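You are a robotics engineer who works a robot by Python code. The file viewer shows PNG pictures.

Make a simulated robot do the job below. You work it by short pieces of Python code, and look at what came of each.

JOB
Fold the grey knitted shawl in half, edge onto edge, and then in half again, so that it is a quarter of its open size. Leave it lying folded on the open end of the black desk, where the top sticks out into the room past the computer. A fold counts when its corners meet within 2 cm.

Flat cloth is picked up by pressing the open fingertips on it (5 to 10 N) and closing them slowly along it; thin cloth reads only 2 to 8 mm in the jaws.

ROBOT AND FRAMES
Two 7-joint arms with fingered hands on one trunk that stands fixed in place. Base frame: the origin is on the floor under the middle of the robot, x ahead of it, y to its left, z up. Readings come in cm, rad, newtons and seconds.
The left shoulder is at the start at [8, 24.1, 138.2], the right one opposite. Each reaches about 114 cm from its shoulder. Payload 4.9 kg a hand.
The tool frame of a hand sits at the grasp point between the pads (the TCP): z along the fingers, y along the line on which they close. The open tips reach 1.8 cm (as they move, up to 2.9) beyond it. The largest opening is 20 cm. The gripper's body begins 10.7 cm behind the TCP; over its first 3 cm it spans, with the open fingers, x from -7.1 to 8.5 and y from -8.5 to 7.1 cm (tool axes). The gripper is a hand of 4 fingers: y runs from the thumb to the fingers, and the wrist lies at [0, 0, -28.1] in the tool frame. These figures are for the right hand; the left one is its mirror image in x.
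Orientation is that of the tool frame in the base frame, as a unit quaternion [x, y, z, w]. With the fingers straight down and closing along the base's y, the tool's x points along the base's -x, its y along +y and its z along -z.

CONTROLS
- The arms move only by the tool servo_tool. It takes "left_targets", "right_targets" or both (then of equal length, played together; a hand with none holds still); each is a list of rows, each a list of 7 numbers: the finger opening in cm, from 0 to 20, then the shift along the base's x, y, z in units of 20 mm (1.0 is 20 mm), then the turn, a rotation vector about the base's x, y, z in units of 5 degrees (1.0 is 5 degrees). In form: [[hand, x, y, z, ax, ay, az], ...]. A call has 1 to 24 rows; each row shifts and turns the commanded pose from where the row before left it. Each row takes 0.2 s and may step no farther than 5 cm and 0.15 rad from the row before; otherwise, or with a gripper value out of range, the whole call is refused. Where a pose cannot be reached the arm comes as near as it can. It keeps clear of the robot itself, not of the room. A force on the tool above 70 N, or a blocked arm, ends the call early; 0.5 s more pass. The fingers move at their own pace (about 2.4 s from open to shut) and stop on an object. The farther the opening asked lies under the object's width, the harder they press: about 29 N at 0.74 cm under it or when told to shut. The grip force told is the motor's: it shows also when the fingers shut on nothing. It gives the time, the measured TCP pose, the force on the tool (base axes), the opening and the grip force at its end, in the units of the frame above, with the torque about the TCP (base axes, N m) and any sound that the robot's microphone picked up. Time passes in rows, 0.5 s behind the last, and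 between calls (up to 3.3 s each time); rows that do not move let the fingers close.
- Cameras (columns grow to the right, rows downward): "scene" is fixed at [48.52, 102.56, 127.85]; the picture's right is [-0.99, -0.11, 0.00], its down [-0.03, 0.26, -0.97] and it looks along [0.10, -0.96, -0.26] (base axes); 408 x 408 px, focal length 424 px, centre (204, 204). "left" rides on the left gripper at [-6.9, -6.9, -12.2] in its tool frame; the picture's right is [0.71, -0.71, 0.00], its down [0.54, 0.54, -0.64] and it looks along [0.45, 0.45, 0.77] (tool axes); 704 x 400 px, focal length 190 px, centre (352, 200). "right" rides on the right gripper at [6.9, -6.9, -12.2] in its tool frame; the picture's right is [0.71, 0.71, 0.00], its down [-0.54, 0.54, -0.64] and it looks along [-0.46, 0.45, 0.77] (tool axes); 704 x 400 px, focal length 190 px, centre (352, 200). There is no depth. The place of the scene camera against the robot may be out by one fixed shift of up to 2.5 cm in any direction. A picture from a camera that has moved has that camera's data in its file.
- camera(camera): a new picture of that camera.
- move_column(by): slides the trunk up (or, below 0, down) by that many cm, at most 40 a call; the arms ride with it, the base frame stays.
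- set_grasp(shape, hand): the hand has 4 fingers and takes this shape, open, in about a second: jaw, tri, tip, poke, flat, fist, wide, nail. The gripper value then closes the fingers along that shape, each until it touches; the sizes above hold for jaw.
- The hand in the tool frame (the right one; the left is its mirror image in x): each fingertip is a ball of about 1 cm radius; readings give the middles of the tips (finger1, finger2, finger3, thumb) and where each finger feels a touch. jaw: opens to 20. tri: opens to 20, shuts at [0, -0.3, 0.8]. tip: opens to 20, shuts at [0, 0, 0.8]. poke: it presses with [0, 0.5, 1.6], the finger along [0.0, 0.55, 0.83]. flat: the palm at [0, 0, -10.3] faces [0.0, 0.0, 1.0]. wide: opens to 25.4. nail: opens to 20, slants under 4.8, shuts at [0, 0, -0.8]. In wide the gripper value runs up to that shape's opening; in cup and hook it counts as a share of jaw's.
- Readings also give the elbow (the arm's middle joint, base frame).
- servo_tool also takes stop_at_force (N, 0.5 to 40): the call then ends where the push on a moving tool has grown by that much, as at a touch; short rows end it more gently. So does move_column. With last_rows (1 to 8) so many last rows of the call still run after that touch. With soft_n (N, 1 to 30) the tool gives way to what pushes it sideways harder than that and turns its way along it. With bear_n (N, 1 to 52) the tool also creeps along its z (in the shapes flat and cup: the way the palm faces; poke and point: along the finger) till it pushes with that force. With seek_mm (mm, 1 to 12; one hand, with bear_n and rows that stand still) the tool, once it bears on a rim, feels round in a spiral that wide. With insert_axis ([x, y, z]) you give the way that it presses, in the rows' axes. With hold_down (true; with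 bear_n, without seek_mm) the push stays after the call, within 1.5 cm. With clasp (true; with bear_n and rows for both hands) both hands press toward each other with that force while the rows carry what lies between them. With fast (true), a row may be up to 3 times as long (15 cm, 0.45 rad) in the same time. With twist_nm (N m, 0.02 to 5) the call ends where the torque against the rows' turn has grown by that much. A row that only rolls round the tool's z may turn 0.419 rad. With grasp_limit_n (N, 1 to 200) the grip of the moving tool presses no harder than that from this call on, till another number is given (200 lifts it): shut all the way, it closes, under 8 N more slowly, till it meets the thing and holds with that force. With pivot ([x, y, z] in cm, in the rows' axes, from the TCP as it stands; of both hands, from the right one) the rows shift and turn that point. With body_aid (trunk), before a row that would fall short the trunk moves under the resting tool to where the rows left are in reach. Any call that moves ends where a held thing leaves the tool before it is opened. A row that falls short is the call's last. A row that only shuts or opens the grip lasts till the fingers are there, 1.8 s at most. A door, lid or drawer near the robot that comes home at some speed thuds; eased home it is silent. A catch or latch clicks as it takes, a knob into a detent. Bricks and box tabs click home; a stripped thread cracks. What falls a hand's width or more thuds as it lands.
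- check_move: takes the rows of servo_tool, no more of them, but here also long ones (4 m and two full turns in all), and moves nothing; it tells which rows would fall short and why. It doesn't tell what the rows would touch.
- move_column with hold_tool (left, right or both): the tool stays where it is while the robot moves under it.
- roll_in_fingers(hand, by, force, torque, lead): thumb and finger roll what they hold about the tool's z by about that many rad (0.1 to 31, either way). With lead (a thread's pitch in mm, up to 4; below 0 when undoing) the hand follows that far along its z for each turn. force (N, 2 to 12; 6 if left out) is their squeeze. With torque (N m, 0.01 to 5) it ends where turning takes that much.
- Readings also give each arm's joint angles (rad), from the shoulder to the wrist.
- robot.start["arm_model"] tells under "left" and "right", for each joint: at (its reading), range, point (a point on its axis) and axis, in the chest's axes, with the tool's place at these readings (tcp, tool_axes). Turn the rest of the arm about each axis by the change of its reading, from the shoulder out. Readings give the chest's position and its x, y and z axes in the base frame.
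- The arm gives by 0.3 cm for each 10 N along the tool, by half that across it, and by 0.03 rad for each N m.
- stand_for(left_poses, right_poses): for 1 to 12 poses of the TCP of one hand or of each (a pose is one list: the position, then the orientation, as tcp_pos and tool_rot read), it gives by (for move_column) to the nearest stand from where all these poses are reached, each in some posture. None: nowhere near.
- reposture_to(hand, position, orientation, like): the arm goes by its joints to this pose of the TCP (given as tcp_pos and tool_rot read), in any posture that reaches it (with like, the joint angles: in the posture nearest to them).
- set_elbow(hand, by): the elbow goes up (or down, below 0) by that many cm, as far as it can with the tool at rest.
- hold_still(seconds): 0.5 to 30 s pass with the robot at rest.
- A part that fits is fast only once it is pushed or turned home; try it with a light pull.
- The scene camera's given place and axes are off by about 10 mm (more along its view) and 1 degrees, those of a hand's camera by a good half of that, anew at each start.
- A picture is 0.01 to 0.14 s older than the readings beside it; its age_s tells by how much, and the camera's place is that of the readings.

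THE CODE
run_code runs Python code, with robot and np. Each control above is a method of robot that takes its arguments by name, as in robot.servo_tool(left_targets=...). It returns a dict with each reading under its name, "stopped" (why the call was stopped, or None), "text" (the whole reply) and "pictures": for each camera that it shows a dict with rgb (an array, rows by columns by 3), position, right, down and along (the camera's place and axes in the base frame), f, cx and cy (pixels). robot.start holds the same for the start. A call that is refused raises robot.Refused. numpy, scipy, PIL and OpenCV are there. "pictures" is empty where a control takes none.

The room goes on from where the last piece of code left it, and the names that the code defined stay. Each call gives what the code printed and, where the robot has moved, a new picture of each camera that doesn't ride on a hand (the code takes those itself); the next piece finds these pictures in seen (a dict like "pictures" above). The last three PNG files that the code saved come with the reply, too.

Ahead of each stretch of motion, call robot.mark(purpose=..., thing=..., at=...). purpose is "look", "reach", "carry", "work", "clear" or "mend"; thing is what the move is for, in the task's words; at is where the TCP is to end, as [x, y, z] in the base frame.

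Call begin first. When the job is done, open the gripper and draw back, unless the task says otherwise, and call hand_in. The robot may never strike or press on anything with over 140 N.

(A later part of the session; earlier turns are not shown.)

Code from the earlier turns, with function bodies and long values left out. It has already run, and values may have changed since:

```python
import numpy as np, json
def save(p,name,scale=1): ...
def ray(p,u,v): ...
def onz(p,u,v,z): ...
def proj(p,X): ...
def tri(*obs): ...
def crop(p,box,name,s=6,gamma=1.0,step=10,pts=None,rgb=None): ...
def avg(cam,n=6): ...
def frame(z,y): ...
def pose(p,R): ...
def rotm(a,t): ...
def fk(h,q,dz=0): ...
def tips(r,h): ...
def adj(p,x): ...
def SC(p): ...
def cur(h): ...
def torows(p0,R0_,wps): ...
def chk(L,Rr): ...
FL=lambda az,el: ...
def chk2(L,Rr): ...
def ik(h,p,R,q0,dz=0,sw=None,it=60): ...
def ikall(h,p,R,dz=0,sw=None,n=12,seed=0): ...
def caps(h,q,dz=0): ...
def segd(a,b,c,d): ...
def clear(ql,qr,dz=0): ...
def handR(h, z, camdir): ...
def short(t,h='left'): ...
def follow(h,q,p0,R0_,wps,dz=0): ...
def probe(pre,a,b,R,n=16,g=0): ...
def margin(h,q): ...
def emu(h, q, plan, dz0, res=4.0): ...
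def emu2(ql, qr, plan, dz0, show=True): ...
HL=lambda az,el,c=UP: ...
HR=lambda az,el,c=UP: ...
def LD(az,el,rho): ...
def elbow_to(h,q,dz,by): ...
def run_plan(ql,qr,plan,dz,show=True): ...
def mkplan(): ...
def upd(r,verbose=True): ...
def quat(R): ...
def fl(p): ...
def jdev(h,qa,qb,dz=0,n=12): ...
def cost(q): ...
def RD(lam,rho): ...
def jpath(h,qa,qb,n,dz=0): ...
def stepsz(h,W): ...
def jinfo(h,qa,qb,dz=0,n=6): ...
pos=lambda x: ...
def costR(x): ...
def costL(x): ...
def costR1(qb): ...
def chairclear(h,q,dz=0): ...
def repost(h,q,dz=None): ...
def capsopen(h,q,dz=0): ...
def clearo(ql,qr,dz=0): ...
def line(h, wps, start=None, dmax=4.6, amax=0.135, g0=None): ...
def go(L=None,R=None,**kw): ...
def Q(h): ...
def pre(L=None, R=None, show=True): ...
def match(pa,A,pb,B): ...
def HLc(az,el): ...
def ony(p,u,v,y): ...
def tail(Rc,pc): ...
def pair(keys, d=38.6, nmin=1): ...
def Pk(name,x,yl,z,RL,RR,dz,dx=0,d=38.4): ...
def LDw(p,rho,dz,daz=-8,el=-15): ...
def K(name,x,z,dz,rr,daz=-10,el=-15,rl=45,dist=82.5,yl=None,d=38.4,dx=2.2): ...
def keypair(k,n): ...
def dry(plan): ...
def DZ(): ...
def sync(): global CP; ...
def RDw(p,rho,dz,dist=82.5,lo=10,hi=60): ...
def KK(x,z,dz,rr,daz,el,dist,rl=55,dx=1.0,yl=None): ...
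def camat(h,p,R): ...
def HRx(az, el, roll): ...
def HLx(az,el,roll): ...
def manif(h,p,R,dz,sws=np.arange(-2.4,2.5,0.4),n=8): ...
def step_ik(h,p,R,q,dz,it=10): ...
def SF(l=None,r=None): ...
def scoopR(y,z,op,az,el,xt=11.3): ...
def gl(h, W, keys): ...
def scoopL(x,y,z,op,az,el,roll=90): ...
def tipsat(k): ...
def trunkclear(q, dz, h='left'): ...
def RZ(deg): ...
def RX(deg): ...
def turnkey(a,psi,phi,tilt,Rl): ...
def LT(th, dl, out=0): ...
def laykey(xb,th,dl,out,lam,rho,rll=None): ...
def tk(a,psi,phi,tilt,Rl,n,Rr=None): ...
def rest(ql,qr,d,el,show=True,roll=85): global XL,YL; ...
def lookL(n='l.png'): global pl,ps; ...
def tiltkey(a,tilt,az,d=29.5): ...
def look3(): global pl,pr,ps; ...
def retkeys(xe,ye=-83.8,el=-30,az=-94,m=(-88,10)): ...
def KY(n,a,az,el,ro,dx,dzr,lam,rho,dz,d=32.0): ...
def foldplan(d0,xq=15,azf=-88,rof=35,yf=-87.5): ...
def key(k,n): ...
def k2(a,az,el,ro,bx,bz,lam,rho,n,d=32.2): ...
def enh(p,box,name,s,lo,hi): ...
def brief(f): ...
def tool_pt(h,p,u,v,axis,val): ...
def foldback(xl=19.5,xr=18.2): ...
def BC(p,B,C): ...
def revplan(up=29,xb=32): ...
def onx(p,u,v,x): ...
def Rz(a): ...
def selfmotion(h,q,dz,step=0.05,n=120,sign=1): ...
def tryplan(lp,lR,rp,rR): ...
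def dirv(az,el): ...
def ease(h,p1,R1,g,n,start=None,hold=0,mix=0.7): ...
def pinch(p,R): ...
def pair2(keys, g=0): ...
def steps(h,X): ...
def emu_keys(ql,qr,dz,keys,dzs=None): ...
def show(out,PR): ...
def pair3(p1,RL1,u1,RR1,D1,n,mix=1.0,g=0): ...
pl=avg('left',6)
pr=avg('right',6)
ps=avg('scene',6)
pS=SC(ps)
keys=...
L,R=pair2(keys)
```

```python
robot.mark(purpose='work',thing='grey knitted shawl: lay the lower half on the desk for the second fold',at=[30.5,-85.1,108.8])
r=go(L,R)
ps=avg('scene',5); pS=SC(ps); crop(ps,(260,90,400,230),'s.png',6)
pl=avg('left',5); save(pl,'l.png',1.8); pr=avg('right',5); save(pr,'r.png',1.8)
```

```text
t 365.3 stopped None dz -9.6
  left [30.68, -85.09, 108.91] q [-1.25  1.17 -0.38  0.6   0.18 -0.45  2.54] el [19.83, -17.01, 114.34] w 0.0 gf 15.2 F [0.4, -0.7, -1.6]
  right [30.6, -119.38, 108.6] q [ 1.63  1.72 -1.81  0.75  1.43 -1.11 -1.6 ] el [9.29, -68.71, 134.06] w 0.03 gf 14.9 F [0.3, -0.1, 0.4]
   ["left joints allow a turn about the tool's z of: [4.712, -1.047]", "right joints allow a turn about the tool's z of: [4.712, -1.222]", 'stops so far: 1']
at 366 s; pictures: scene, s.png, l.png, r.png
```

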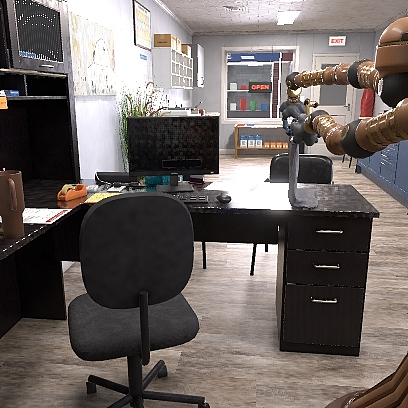

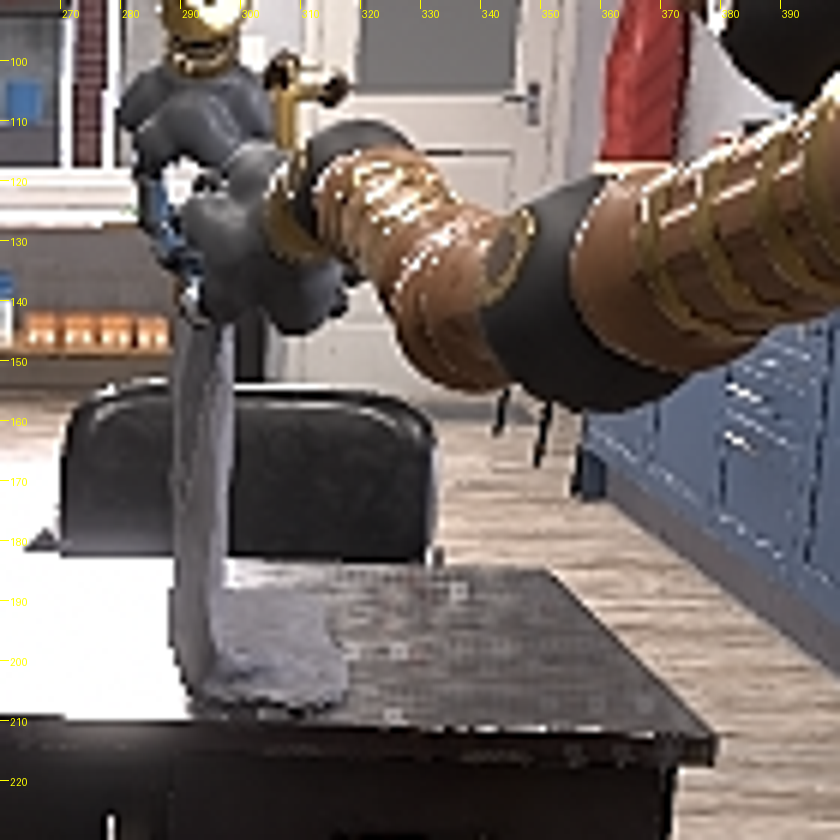

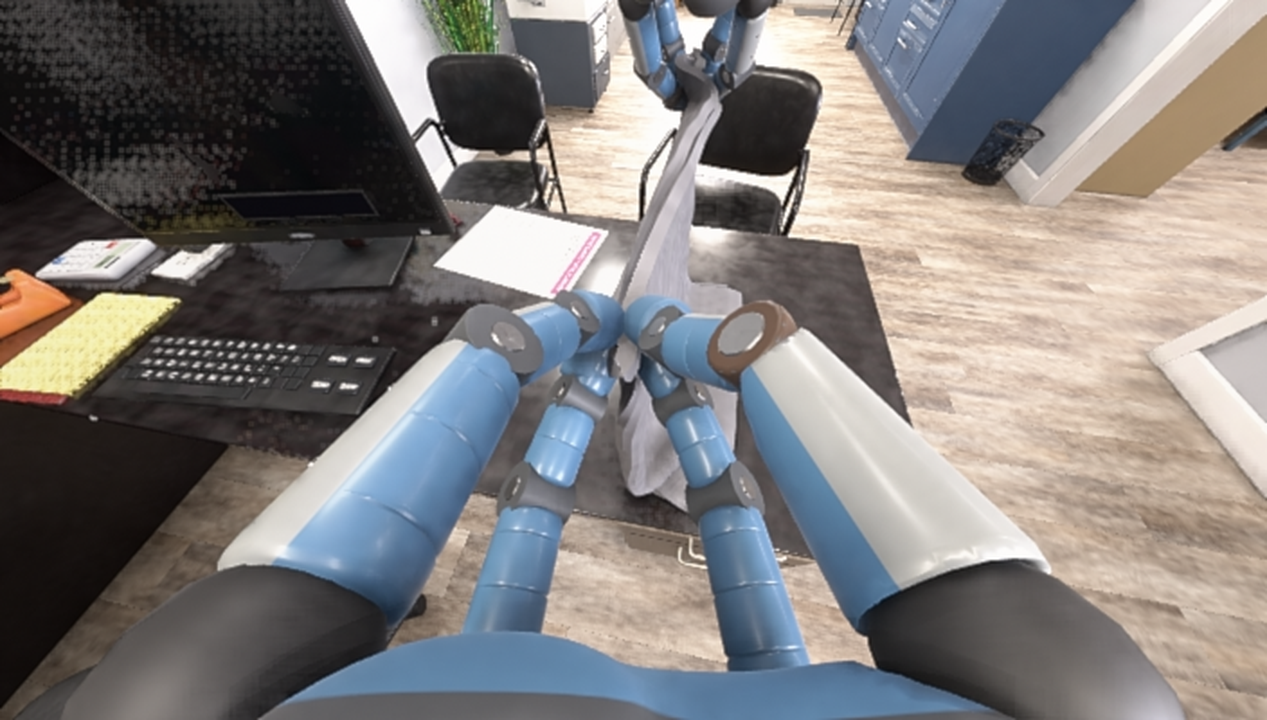

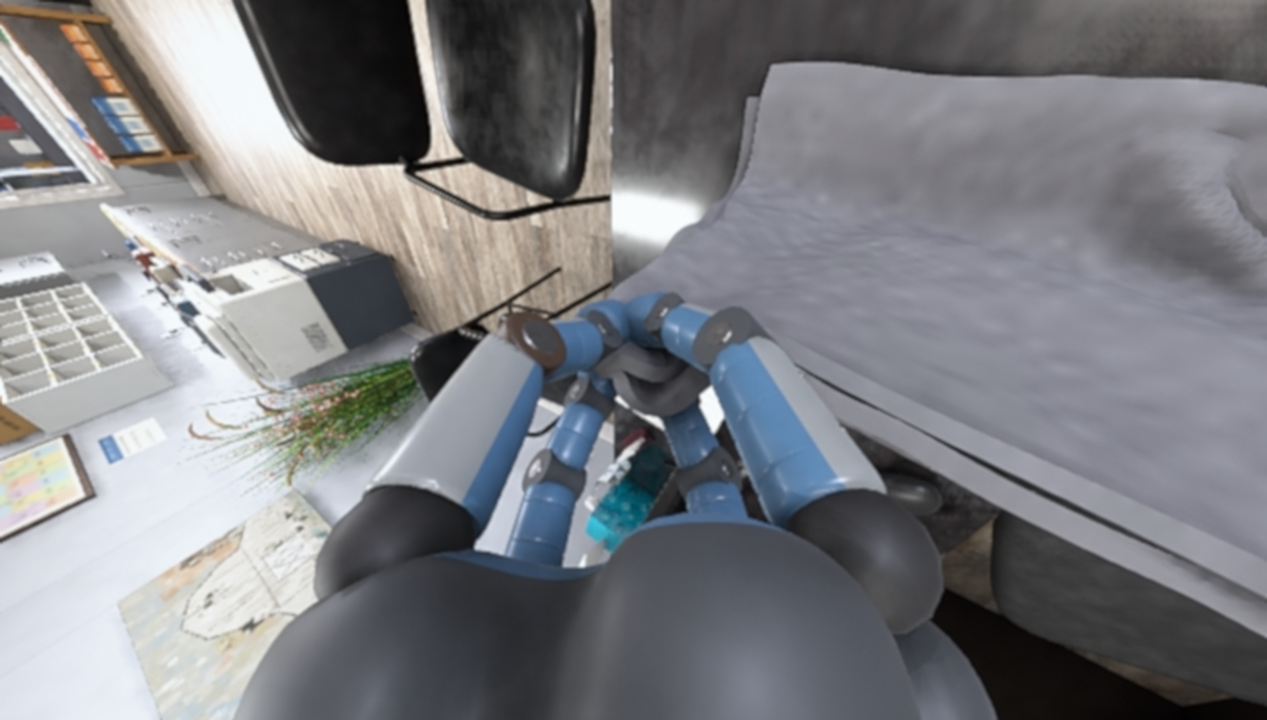

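```python
pr=avg('right',8); pl=avg('left',6)
enh(pr,(390,15,490,125),'r.png',10,30,200); enh(pl,(370,140,430,185),'l.png',14,40,230)
print(brief(BC))
```

```text
BC (p, B, C) onz p build_lis B list_exte 77.0 list_appe call_intr:INTRINSIC_LIST_TO_TUPLE call_func =>b; onz p build_lis C list_exte 76.4 list_appe call_intr:INTRINSIC_LIST_TO_TUPLE call_func =>c; print 'B' np round|self b 2 call 'C' np round|self c 2 call 'C-B' np round|self c, b binary_op:- 2 call None 2 binary_sl call pop_top return_co:None 

None
at 367 s; pictures: r.png, l.png
```

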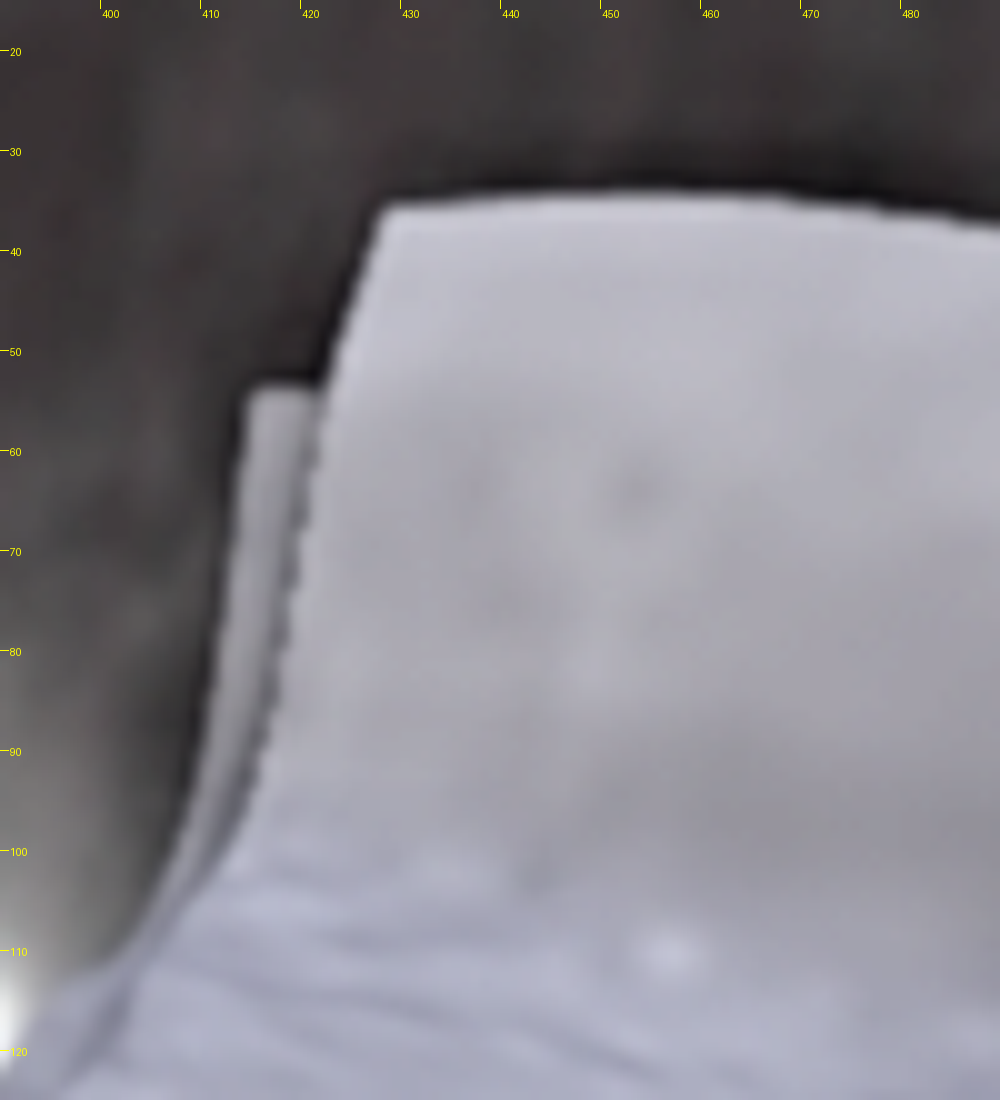

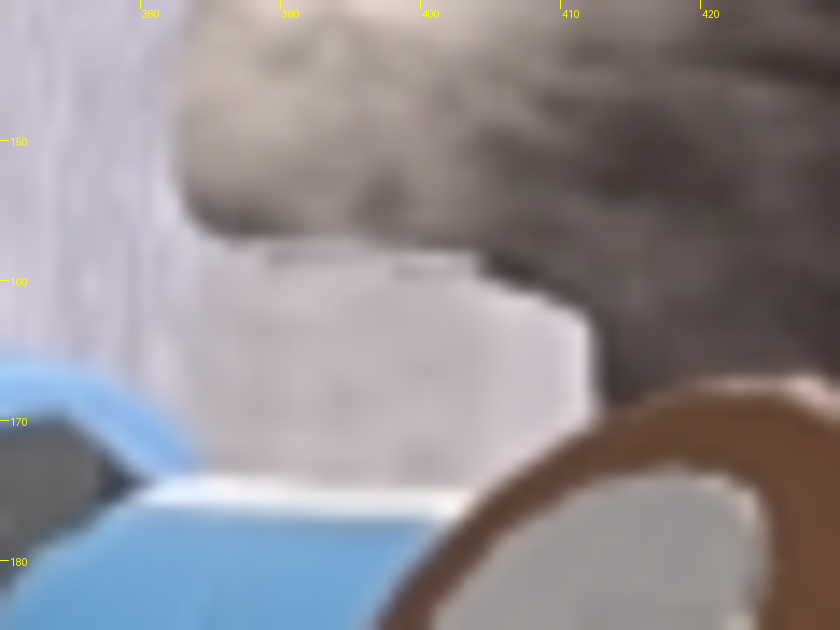

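```python
BC(pr,(428,35.5),(414.5,53.5)); BC(pl,(412.3,162),(404,158))
print(onz(pr,421.5,54,77),onz(pr,418,80,77),onz(pr,411.5,80,76.4))
print('bottom edge',[onz(pr,u,v,77).round(1).tolist() for u,v in ((455,34),(490,37),(540,42),(600,43),(660,45),(700,48))])
enh(pr,(480,20,704,200),'r.png',5,30,200); ps=avg('scene',6); enh(ps,(275,175,330,220),'s.png',16,0,200)
```

```text
B [  18.53 -124.47   77.  ] C [  20.95 -126.41   76.4 ] C-B [ 2.42 -1.94]
B [  17.77 -123.58   77.  ] C [  20.37 -125.59   76.4 ] C-B [ 2.6  -2.02]
[  21.   -124.95   77.  ] [  24.88 -124.65   77.  ] [  25.02 -126.07   76.4 ]
bottom edge [[18.4, -120.3, 77.0], [18.8, -115.3, 77.0], [19.4, -109.0, 77.0], [19.5, -103.0, 77.0], [19.6, -98.0, 77.0], [19.9, -94.9, 77.0]]
at 367 s; pictures: r.png, s.png
```

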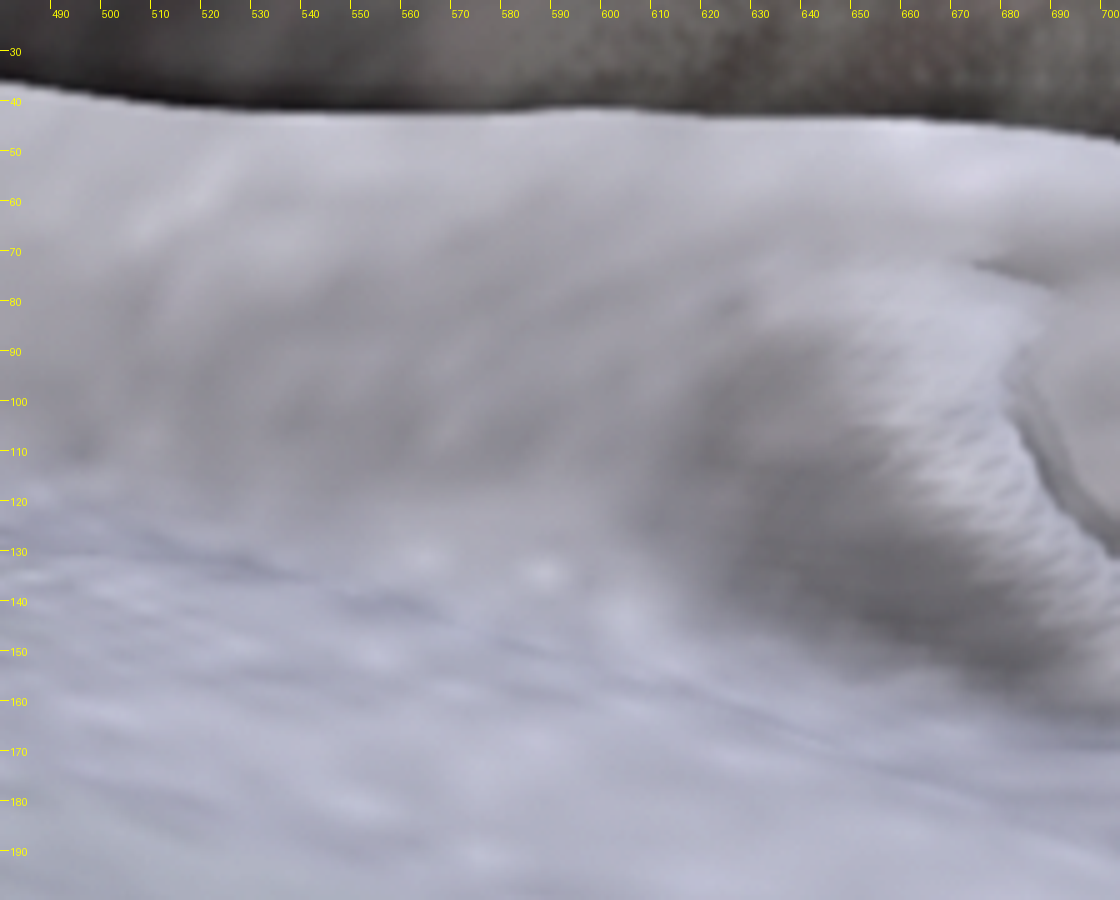

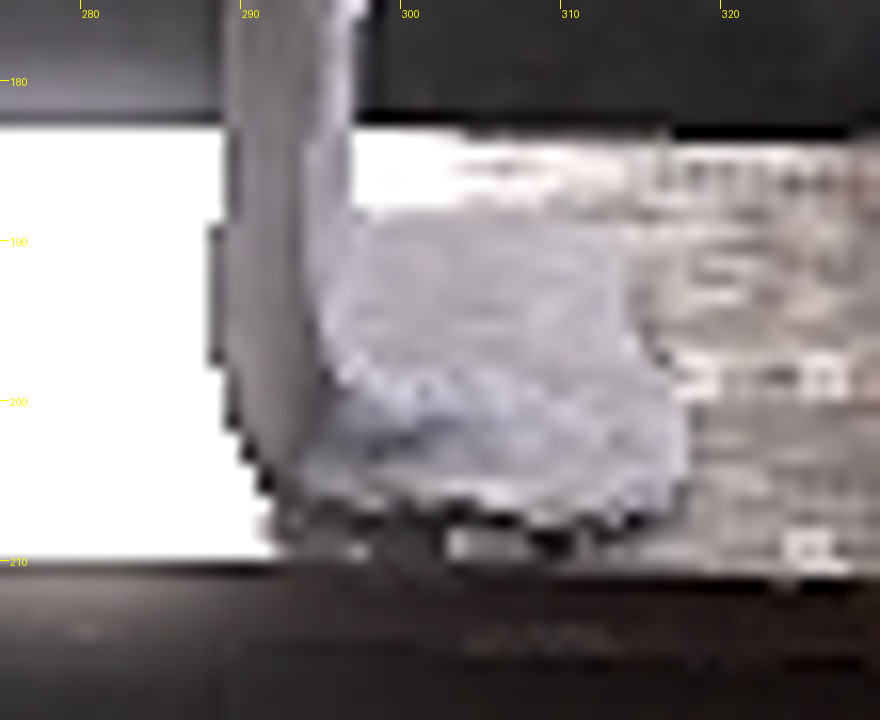

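```python
pr=avg('right',12); pl=avg('left',12)
enh(pr,(315,160,465,260),'r.png',9,20,170); enh(pl,(350,5,425,100),'l.png',11,20,220)
enh(pr,(420,170,704,390),'r2.png',4,40,210)
```

```text
at 367 s; pictures: r.png, l.png, r2.png
```

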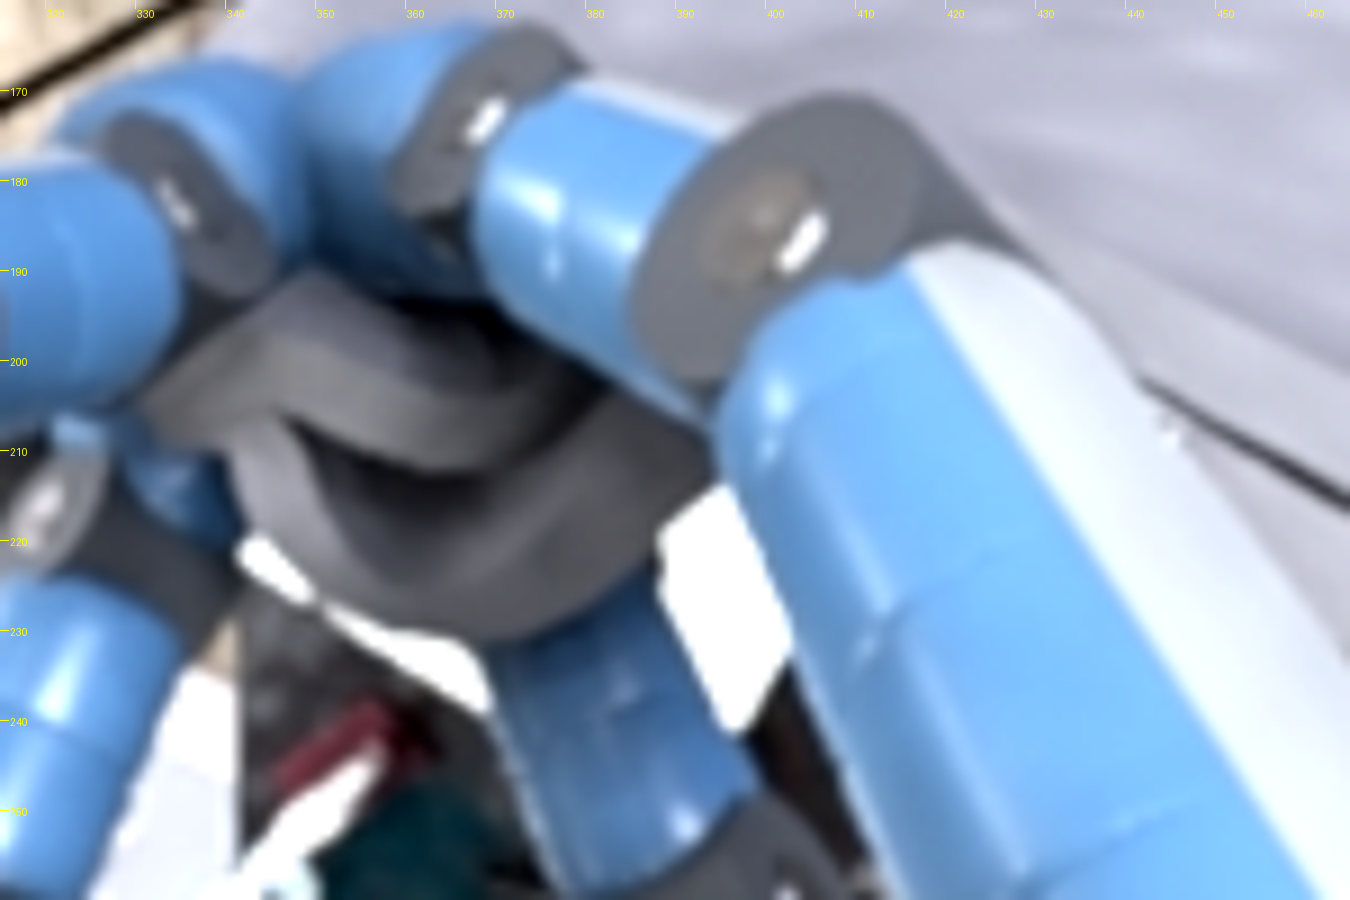

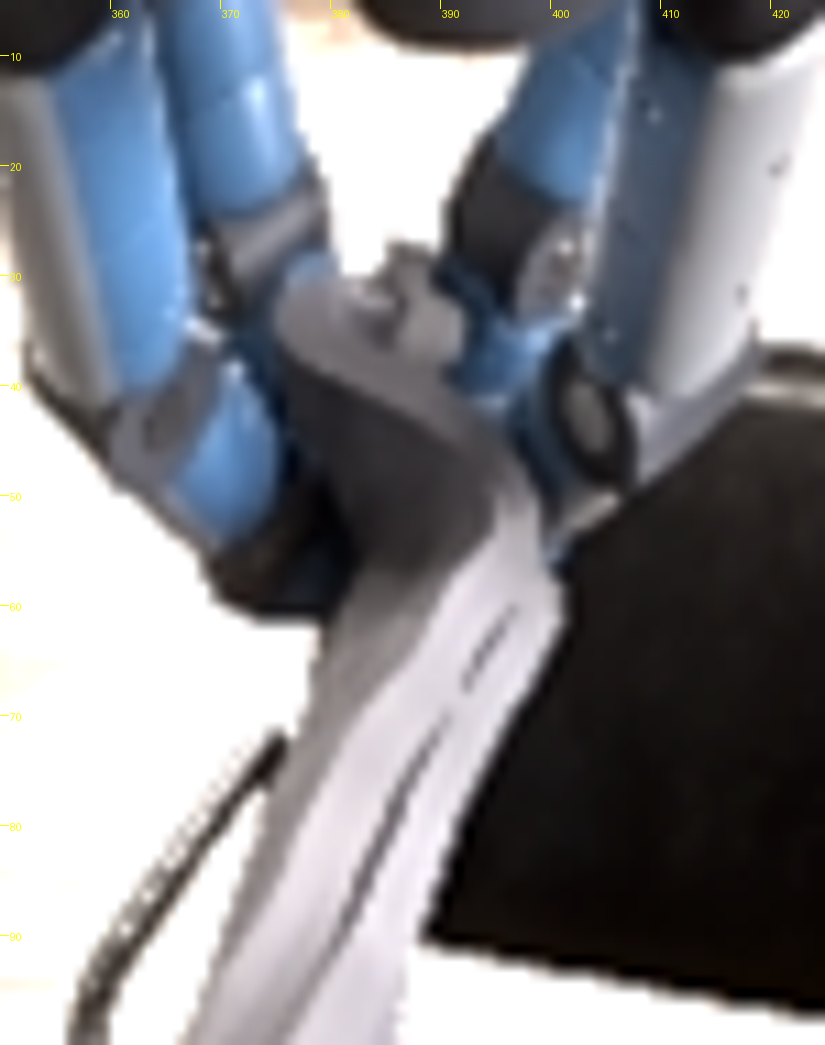

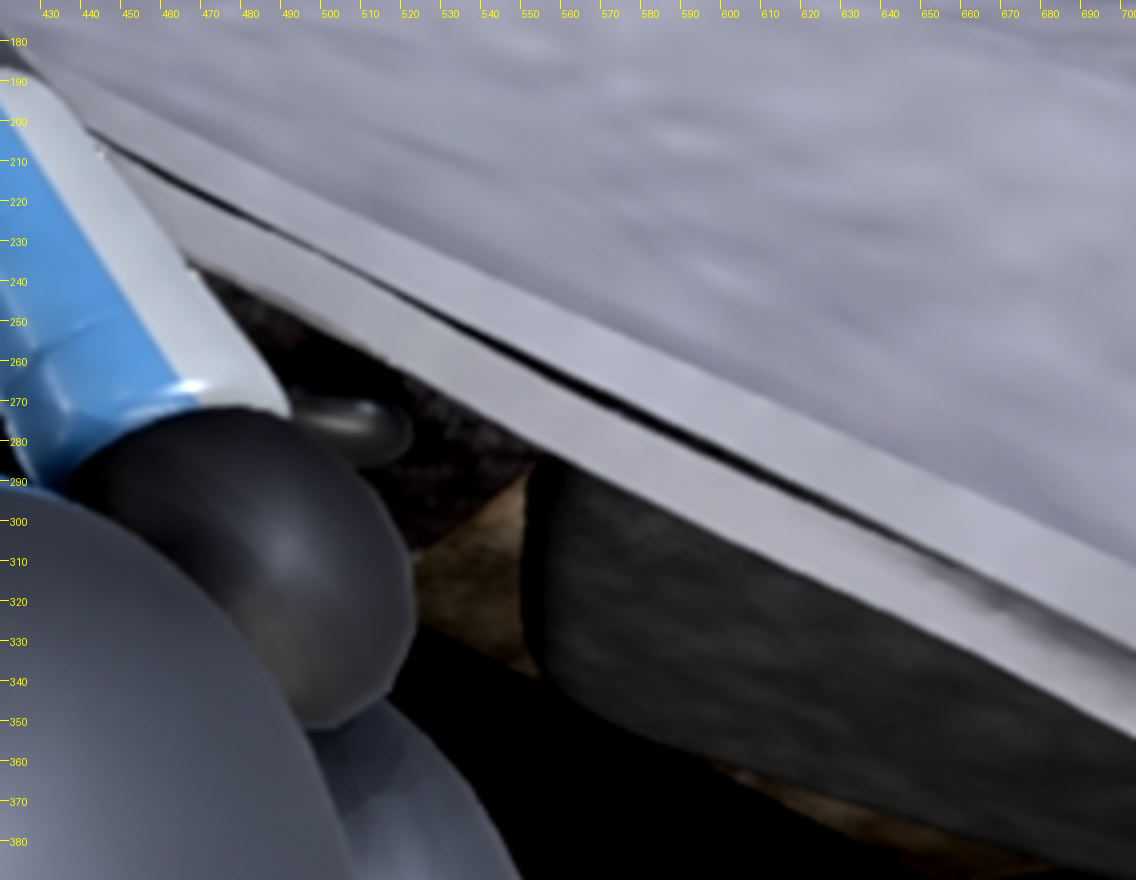

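```python
keys=[((27,-85.0,112.9),HLx(-84,-15,0),dirv(-90,-1),RD(33,-7),34.5,4),
      ((22,-84.9,118),HLx(-91,-13,0),dirv(-90,-1),RD(32,-14),35.1,5),
      ((18,-84.8,122),HLx(-95,-11,0),dirv(-90,-1),RD(31,-18),35.5,7)]
L,R=pair2(keys); print(steps('left',L),steps('right',R),R[-1][0].round(1))
pre(L,R)
```

```text
(1.55, 0.025) (1.56, 0.025) [  18.2 -120.7  121.9]
left 16 [-1.25  1.19 -0.45  0.85  0.55 -0.59  2.27] e0.04 (0.5, 7) [ 20. -18. 115.]
right 16 [ 1.61  1.85 -1.85  0.53  1.44 -1.32 -1.93] e0.03 (0.23, 1) [ 10. -68. 139.]
clear (np.float64(0.9), 'cam', 'fo') | every row is in reach
at 367 s; pictures: scene
```

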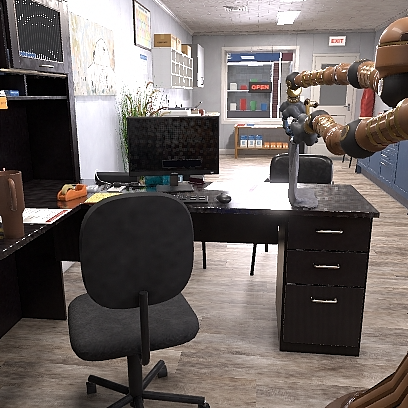

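```python
for ro,rho,el in ((0,-12,-11),(-12,-18,-11),(12,-18,-11),(0,-18,-5),(12,-18,-6)):
    keys=[((27,-85.0,112.9),HLx(-84,-14,ro*0.2),dirv(-90,-1),RD(33,-3+(rho+3)*0.25),34.5,4),
      ((22,-84.9,118),HLx(-91,(el-15)/2,ro*0.7),dirv(-90,-1),RD(32,-3+(rho+3)*0.7),35.1,5),
      ((18,-84.8,121.5),HLx(-95,el,ro),dirv(-90,-1),RD(31,rho),35.5,7)]
    L,R=pair2(keys); print(ro,rho,el); pre(L,R)
```

```text
0 -12 -11
left 16 [-1.24  1.19 -0.46  0.85  0.55 -0.58  2.27] e0.04 (0.5, 7) [ 20. -18. 115.]
right 16 [ 1.67  1.85 -1.8   0.59  1.49 -1.28 -1.9 ] e0.02 (0.19, 1) [  8. -68. 139.]
clear (np.float64(3.1), 'cam', 'fo') | every row is in reach
-12 -18 -11
left 16 [-1.27  1.18 -0.37  0.85  0.52 -0.6   2.43] e0.03 (0.49, 7) [ 19. -18. 114.]
right 16 [ 1.61  1.84 -1.85  0.54  1.44 -1.31 -1.92] e0.03 (0.22, 1) [ 10. -68. 139.]
clear (np.float64(2.8), 'cam', 'fo') | every row is in reach
12 -18 -11
left 16 [-1.21  1.2  -0.54  0.85  0.57 -0.56  2.11] e0.04 (0.5, 7) [ 21. -17. 115.]
right 16 [ 1.61  1.84 -1.85  0.54  1.44 -1.31 -1.92] e0.03 (0.22, 1) [ 10. -68. 139.]
clear (np.float64(0.3), 'cam', 'fo') | every row is in reach
0 -18 -5
left 16 [-1.23  1.15 -0.47  0.87  0.56 -0.45  2.26] e0.03 (0.5, 7) [ 20. -17. 113.]
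right 16 [ 1.61  1.85 -1.85  0.54  1.44 -1.31 -1.92] e0.03 (0.22, 1) [ 10. -68. 139.]
clear (np.float64(2.4), 'cam', 'fo') | every row is in reach
12 -18 -6
left 16 [-1.2   1.17 -0.56  0.87  0.57 -0.45  2.12] e0.04 (0.5, 7) [ 21. -17. 114.]
right 16 [ 1.61  1.85 -1.85  0.54  1.44 -1.31 -1.92] e0.03 (0.22, 1) [ 10. -68. 139.]
clear (np.float64(1.2), 'cam', 'fo') | every row is in reach
at 367 s; pictures: scene
```

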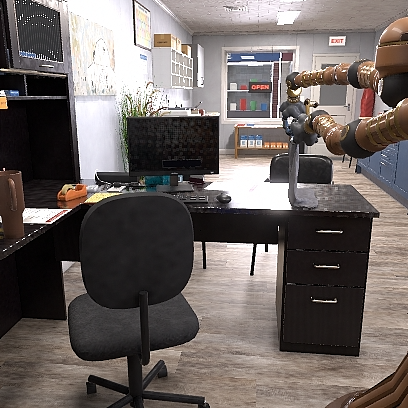

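```python
ro,rho,el=-8,-15,-7
keys=[((27,-85.0,112.9),HLx(-84,-14,ro*0.2),dirv(-90,-1),RD(33,-3+(rho+3)*0.25),34.5,4),
      ((22,-84.9,118),HLx(-91,(el-15)/2,ro*0.7),dirv(-90,-1),RD(32,-3+(rho+3)*0.7),35.1,5),
      ((18,-84.8,121.5),HLx(-95,el,ro),dirv(-90,-1),RD(30,rho),35.5,7)]
L,R=pair2(keys); pre(L,R)
robot.mark(purpose='mend',thing='grey knitted shawl: lift and tighten the top edge, as the laid corners were uneven',at=[18,-84.8,121.5])
L+= [L[-1]]*4; R+=[R[-1]]*4
r=go(L,R); print(r.get('left_mean force'),r.get('right_mean force'), np.linalg.norm(pinch(*cur('right'))-pinch(*cur('left'))))
pl=avg('left',6); pr=avg('right',6)
save(pr,'r.png',1.8); enh(pl,(290,10,410,330),'l.png',4,20,220); enh(pr,(360,70,500,170),'r2.png',9,30,220)
```

```text
left 16 [-1.26  1.15 -0.41  0.86  0.54 -0.51  2.36] e0.03 (0.49, 7) [ 20. -17. 113.]
right 16 [ 1.61  1.84 -1.82  0.5   1.47 -1.31 -1.95] e0.02 (0.21, 1) [ 10. -68. 139.]
clear (np.float64(3.0), 'cam', 'fo') | every row is in reach
t 370.9 stopped None dz -9.7
  left [17.93, -84.93, 121.2] q [-1.26  1.14 -0.4   0.88  0.51 -0.51  2.39] el [19.34, -16.7, 113.25] w 0.0 gf 14.5 F [0.0, -4.9, -0.7]
  right [18.1, -120.74, 121.52] q [ 1.61  1.84 -1.79  0.49  1.46 -1.33 -1.96] el [10.0, -67.55, 139.28] w 0.03 gf 14.5 F [0.1, 5.1, -0.4]
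   ["left joints allow a turn about the tool's z of: [0.349, -1.396]", "right joints allow a turn about the tool's z of: [4.887, -1.047]", 'stops so far: 1']
[0.13, -5.0, -0.53] [0.08, 5.13, -0.86] 35.362611695824974
at 371 s; pictures: scene, r.png, l.png, r2.png
```

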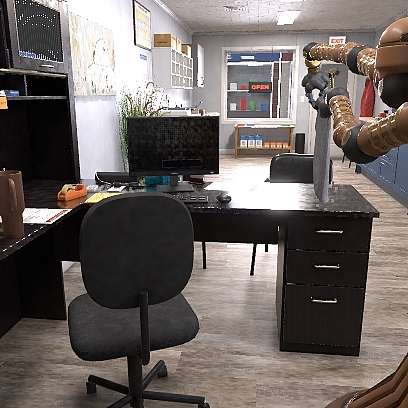

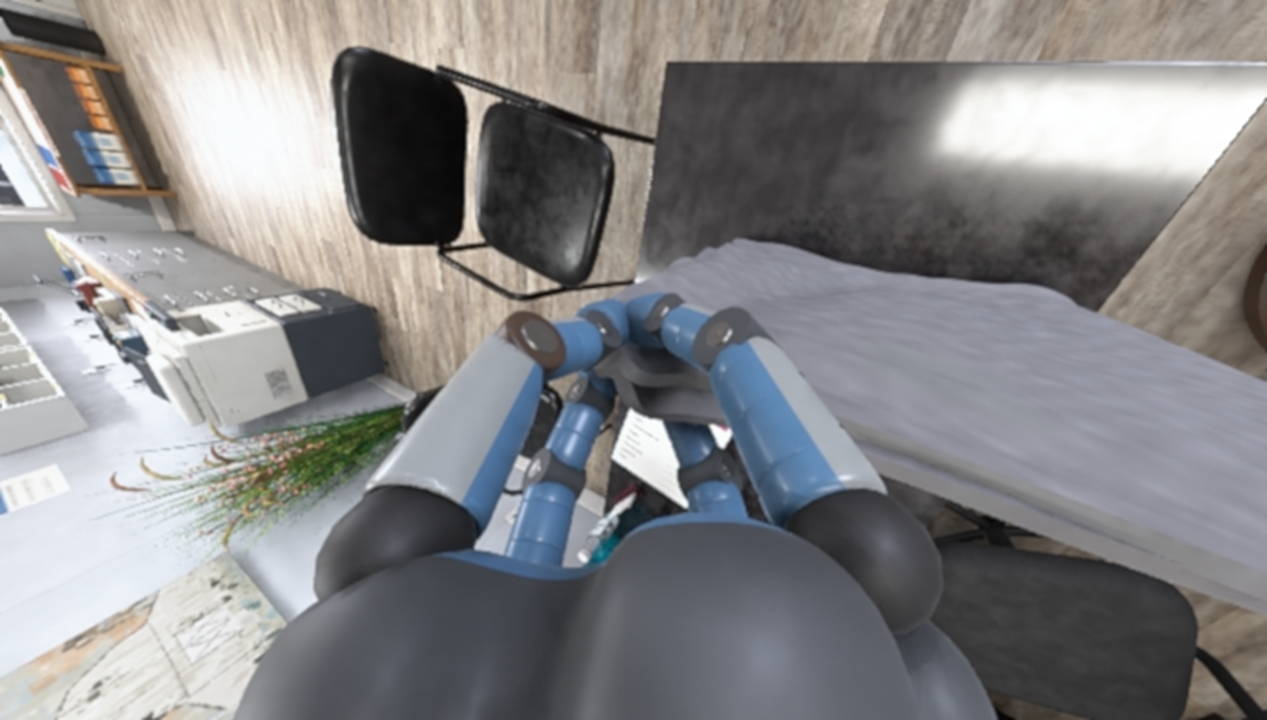

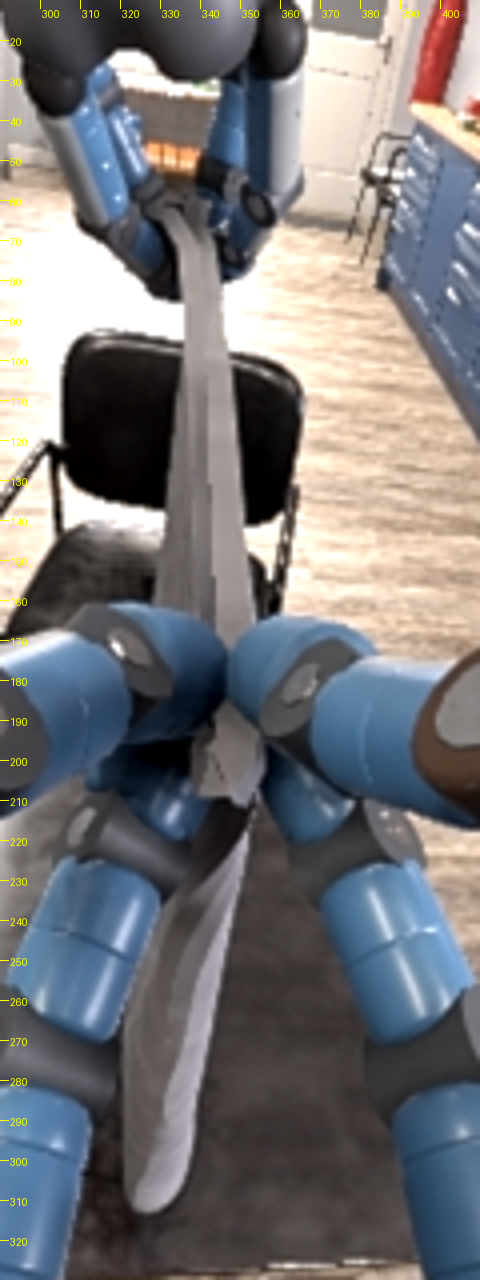

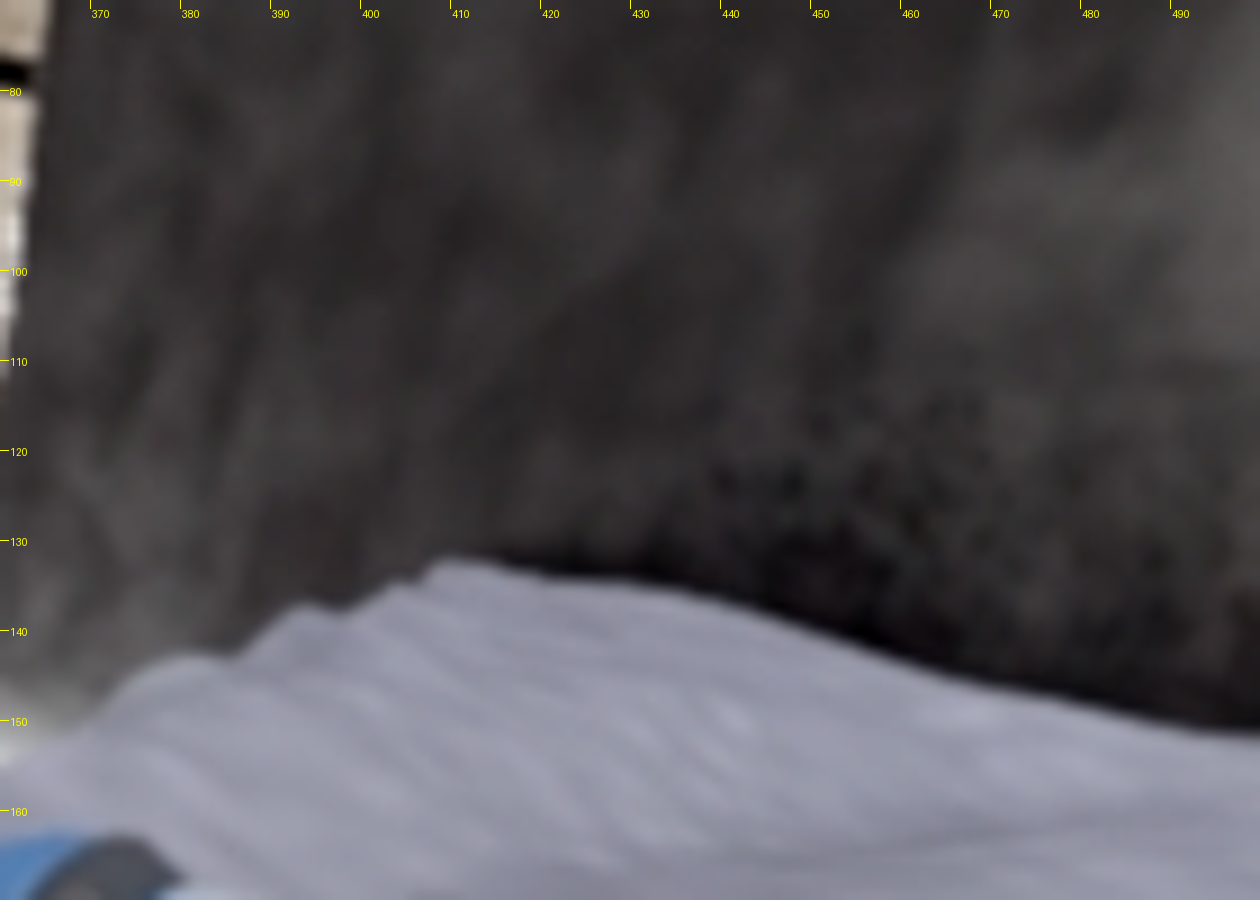

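```python
ps=avg('scene',6); pS=SC(ps); enh(ps,(300,160,345,212),'s.png',14,0,200); enh(pr,(360,120,440,165),'r.png',15,100,190)
print('Q',tri((pl,327,313),(pS,320,202.5)))
for z in (78,80): print(z,onz(pr,408,132,z), onz(pr,403,135,z))
```

```text
Q (array([ 18.9, -85.5,  78.7]), [0.82, 0.82])
78 [  16.4  -126.89   78.  ] [  17.42 -128.05   78.  ]
80 [  16.22 -126.47   80.  ] [  17.2  -127.58   80.  ]
at 372 s; pictures: s.png, r.png
```

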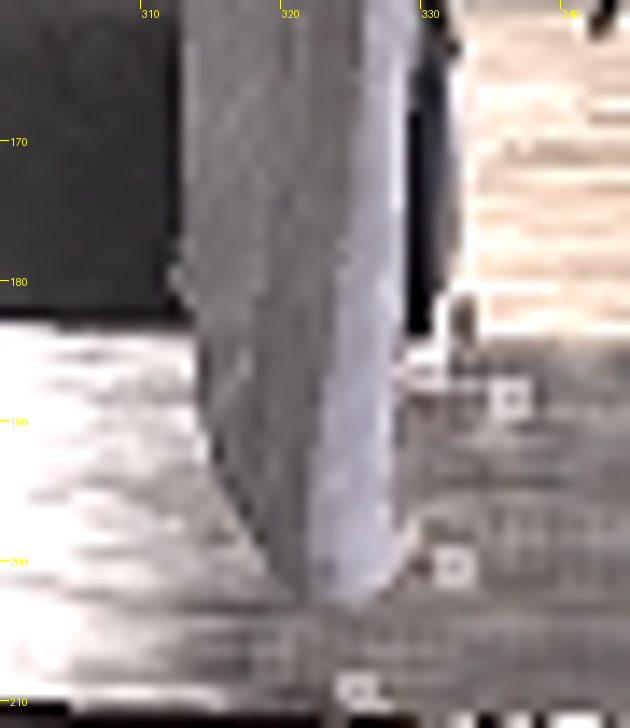

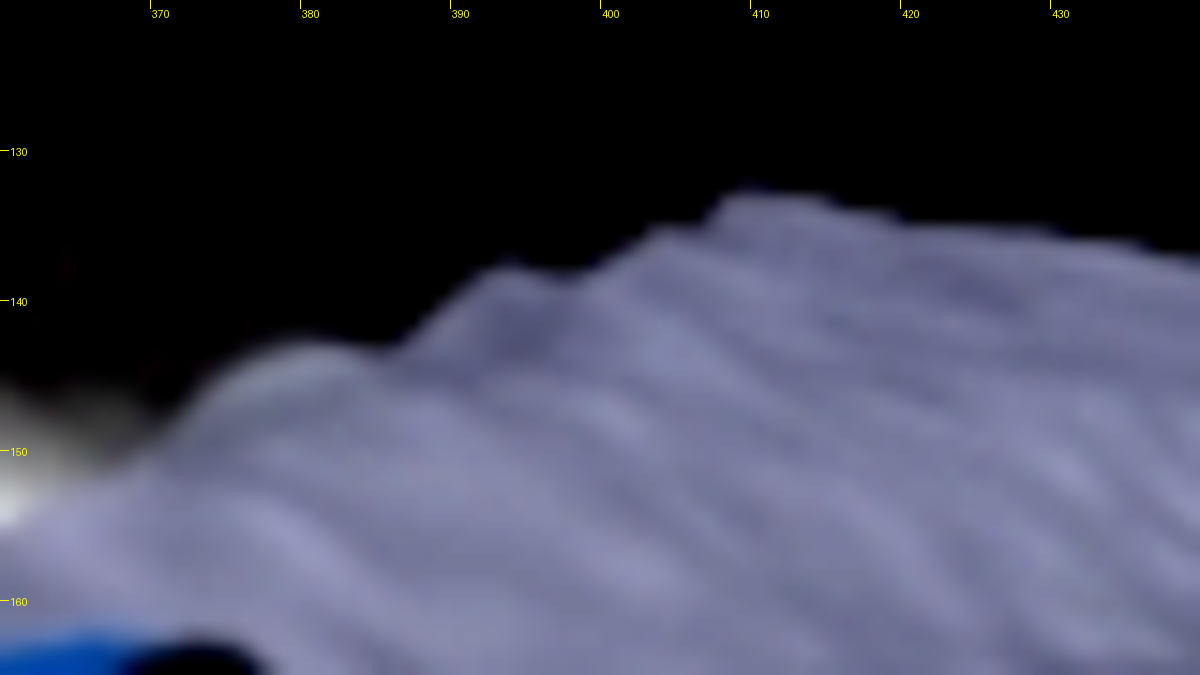

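```python
print(ony(pS,312,180,-126),ony(pS,314,188,-110),ony(pS,324,203,-85))
keys=[((17.3,-85.0,119.3),HLx(-95,-8,-8),dirv(-90,-1.3),RD(30,-15),35.25,4),
      ((18.5,-85.0,117.6),HLx(-94,-9,-7),dirv(-90,-1.8),RD(30,-15),35.2,3),
      ((23.5,-85.0,115.6),HLx(-90,-12,-5),dirv(-90,-1.8),RD(31,-14),35.2,6),
      ((27,-85.0,112.2),HLx(-84,-15,-2),dirv(-90,-1.8),RD(33,-10),35.1,5),
      ((30.5,-84.9,108.5),HLx(-79,-16,0),dirv(-90,-1.8),RD(35,-5),35.0,6)]
L,R=pair2(keys); print(steps('left',L),steps('right',R),R[-1][0].round(1))
pre(L,R)
```

```text
[  18.53 -126.     80.88] [  19.4  -110.     79.99] [ 18.05 -85.    78.68]
(1.02, 0.024) (1.03, 0.016) [  30.7 -120.2  107.9]
left 24 [-1.25  1.16 -0.38  0.61  0.15 -0.45  2.56] e0.02 (0.44, 7) [ 20. -17. 114.]
right 24 [ 1.61  1.7  -1.82  0.73  1.36 -1.09 -1.58] e0.02 (0.21, 1) [ 10. -69. 133.]
clear (np.float64(2.9), 'cam', 'fo') | every row is in reach
at 372 s; pictures: scene
```

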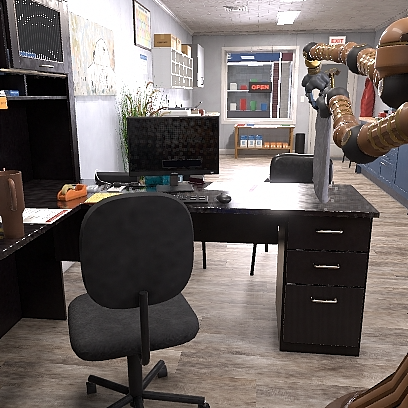

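```python
pr=avg('right',8); ps=avg('scene',10); pS=SC(ps)
g=pr['rgb'].astype(float); 
def edge_v(p,u,v0,v1,thr=None):
    col=p['rgb'][v0:v1,u].astype(float).mean(1); thr=thr or 105
    i=np.where(col>thr)[0]
    return v0+i[0]
for u in (410,420,440,460,480,500,520,540,560,580,600):
    v=edge_v(pr,u,125,185)
    print(u,v,onz(pr,u,v,80).round(1),onz(pr,u,v,79).round(1))
for v in (160,170,175,180,184,188,192,196,200):
    row=ps['rgb'][v,305:335].astype(float).mean(1); print(v,row.round(0).astype(int).tolist())
for y in (-126,-118,-110,-102,-94,-86): print(y,[proj(pS,np.array([x,y,80.])).round(1).tolist() for x in (16,18,20)])
```

```text
410 133 [  16.4 -125.9   80. ] [  16.5 -126.1   79. ]
420 135 [  16.4 -123.2   80. ] [  16.5 -123.4   79. ]
440 137 [  16.  -118.4   80. ] [  16.1 -118.4   79. ]
460 143 [  16.5 -113.6   80. ] [  16.6 -113.5   79. ]
480 148 [  16.7 -109.2   80. ] [  16.8 -109.    79. ]
500 152 [  16.7 -105.1   80. ] [  16.8 -104.9   79. ]
520 155 [  16.6 -101.4   80. ] [  16.7 -101.2   79. ]
540 157 [ 16.2 -98.1  80. ] [ 16.3 -97.7  79. ]
560 158 [ 15.7 -95.   80. ] [ 15.8 -94.6  79. ]
580 160 [ 15.4 -92.1  80. ] [ 15.5 -91.6  79. ]
600 170 [ 16.5 -88.6  80. ] [ 16.6 -88.1  79. ]
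160 [59, 62, 59, 57, 59, 48, 59, 53, 94, 97, 98, 89, 100, 93, 91, 83, 85, 83, 77, 82, 74, 124, 135, 153, 131, 19, 38, 165, 139, 150]
170 [37, 41, 38, 36, 36, 36, 35, 25, 101, 95, 100, 94, 102, 92, 92, 90, 88, 81, 85, 83, 111, 131, 141, 177, 18, 39, 60, 142, 187, 210]
175 [39, 37, 38, 37, 37, 37, 38, 25, 84, 93, 86, 93, 91, 96, 85, 83, 88, 89, 88, 88, 118, 127, 139, 150, 17, 34, 83, 98, 194, 175]
180 [41, 44, 41, 37, 36, 35, 29, 80, 93, 88, 90, 92, 100, 104, 78, 80, 90, 92, 82, 117, 123, 134, 170, 149, 5, 23, 70, 209, 222, 222]
184 [202, 191, 177, 186, 194, 183, 163, 158, 143, 76, 86, 81, 88, 77, 78, 81, 78, 84, 92, 125, 122, 130, 152, 120, 110, 138, 190, 128, 86, 146]
188 [194, 166, 145, 151, 154, 141, 126, 130, 120, 65, 99, 94, 79, 72, 83, 80, 77, 70, 117, 129, 137, 139, 159, 123, 71, 69, 90, 79, 90, 80]
192 [214, 200, 174, 173, 186, 173, 170, 158, 153, 174, 46, 88, 75, 70, 89, 77, 72, 104, 120, 128, 135, 149, 157, 113, 110, 99, 98, 90, 91, 99]
196 [197, 182, 177, 179, 166, 153, 121, 128, 119, 127, 125, 116, 49, 79, 70, 78, 71, 115, 117, 131, 140, 147, 168, 105, 122, 131, 135, 125, 115, 105]
200 [208, 185, 186, 189, 183, 167, 144, 142, 150, 138, 118, 121, 125, 133, 71, 75, 75, 95, 92, 130, 140, 149, 159, 140, 74, 67, 145, 128, 156, 95]
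-126 [[316.8, 181.7], [313.0, 181.6], [309.1, 181.6]]
-118 [[318.8, 184.8], [314.9, 184.7], [310.9, 184.7]]
-110 [[321.0, 188.1], [316.9, 188.0], [312.8, 188.0]]
-102 [[323.3, 191.7], [319.1, 191.6], [314.8, 191.5]]
-94 [[325.9, 195.5], [321.4, 195.4], [317.0, 195.3]]
-86 [[328.6, 199.7], [324.0, 199.6], [319.4, 199.5]]
at 372 s; pictures: none, as the robot has not moved
```

```python
keys=[((17.2,-86.0,119.2),HLx(-96,-8,-8),dirv(-90,-3.2),RD(31,-15),35.2,4),
      ((17.8,-86.2,117.3),HLx(-95,-9,-7),dirv(-90,-3.6),RD(31,-15),35.15,3),
      ((24.5,-86.2,115.7),HLx(-89,-12,-5),dirv(-90,-3.6),RD(33,-14),35.15,7),
      ((27.5,-85.8,112.4),HLx(-83,-15,-2),dirv(-90,-3.4),RD(34,-10),35.1,4),
      ((30.7,-85.3,108.7),HLx(-79,-16,0),dirv(-90,-3.2),RD(35,-5),35.0,6)]
L,R=pair2(keys); print(steps('left',L),steps('right',R),R[-1][0].round(1))
pre(L,R)
```

```text
(1.22, 0.029) (1.21, 0.018) [  30.9 -120.6  107.2]
left 24 [-1.26  1.19 -0.39  0.56  0.17 -0.42  2.56] e0.02 (0.44, 7) [ 20. -18. 115.]
right 24 [ 1.59  1.69 -1.83  0.7   1.37 -1.08 -1.59] e0.03 (0.22, 1) [ 11. -69. 132.]
clear (np.float64(2.5), 'cam', 'fo') | every row is in reach
at 372 s; pictures: scene
```

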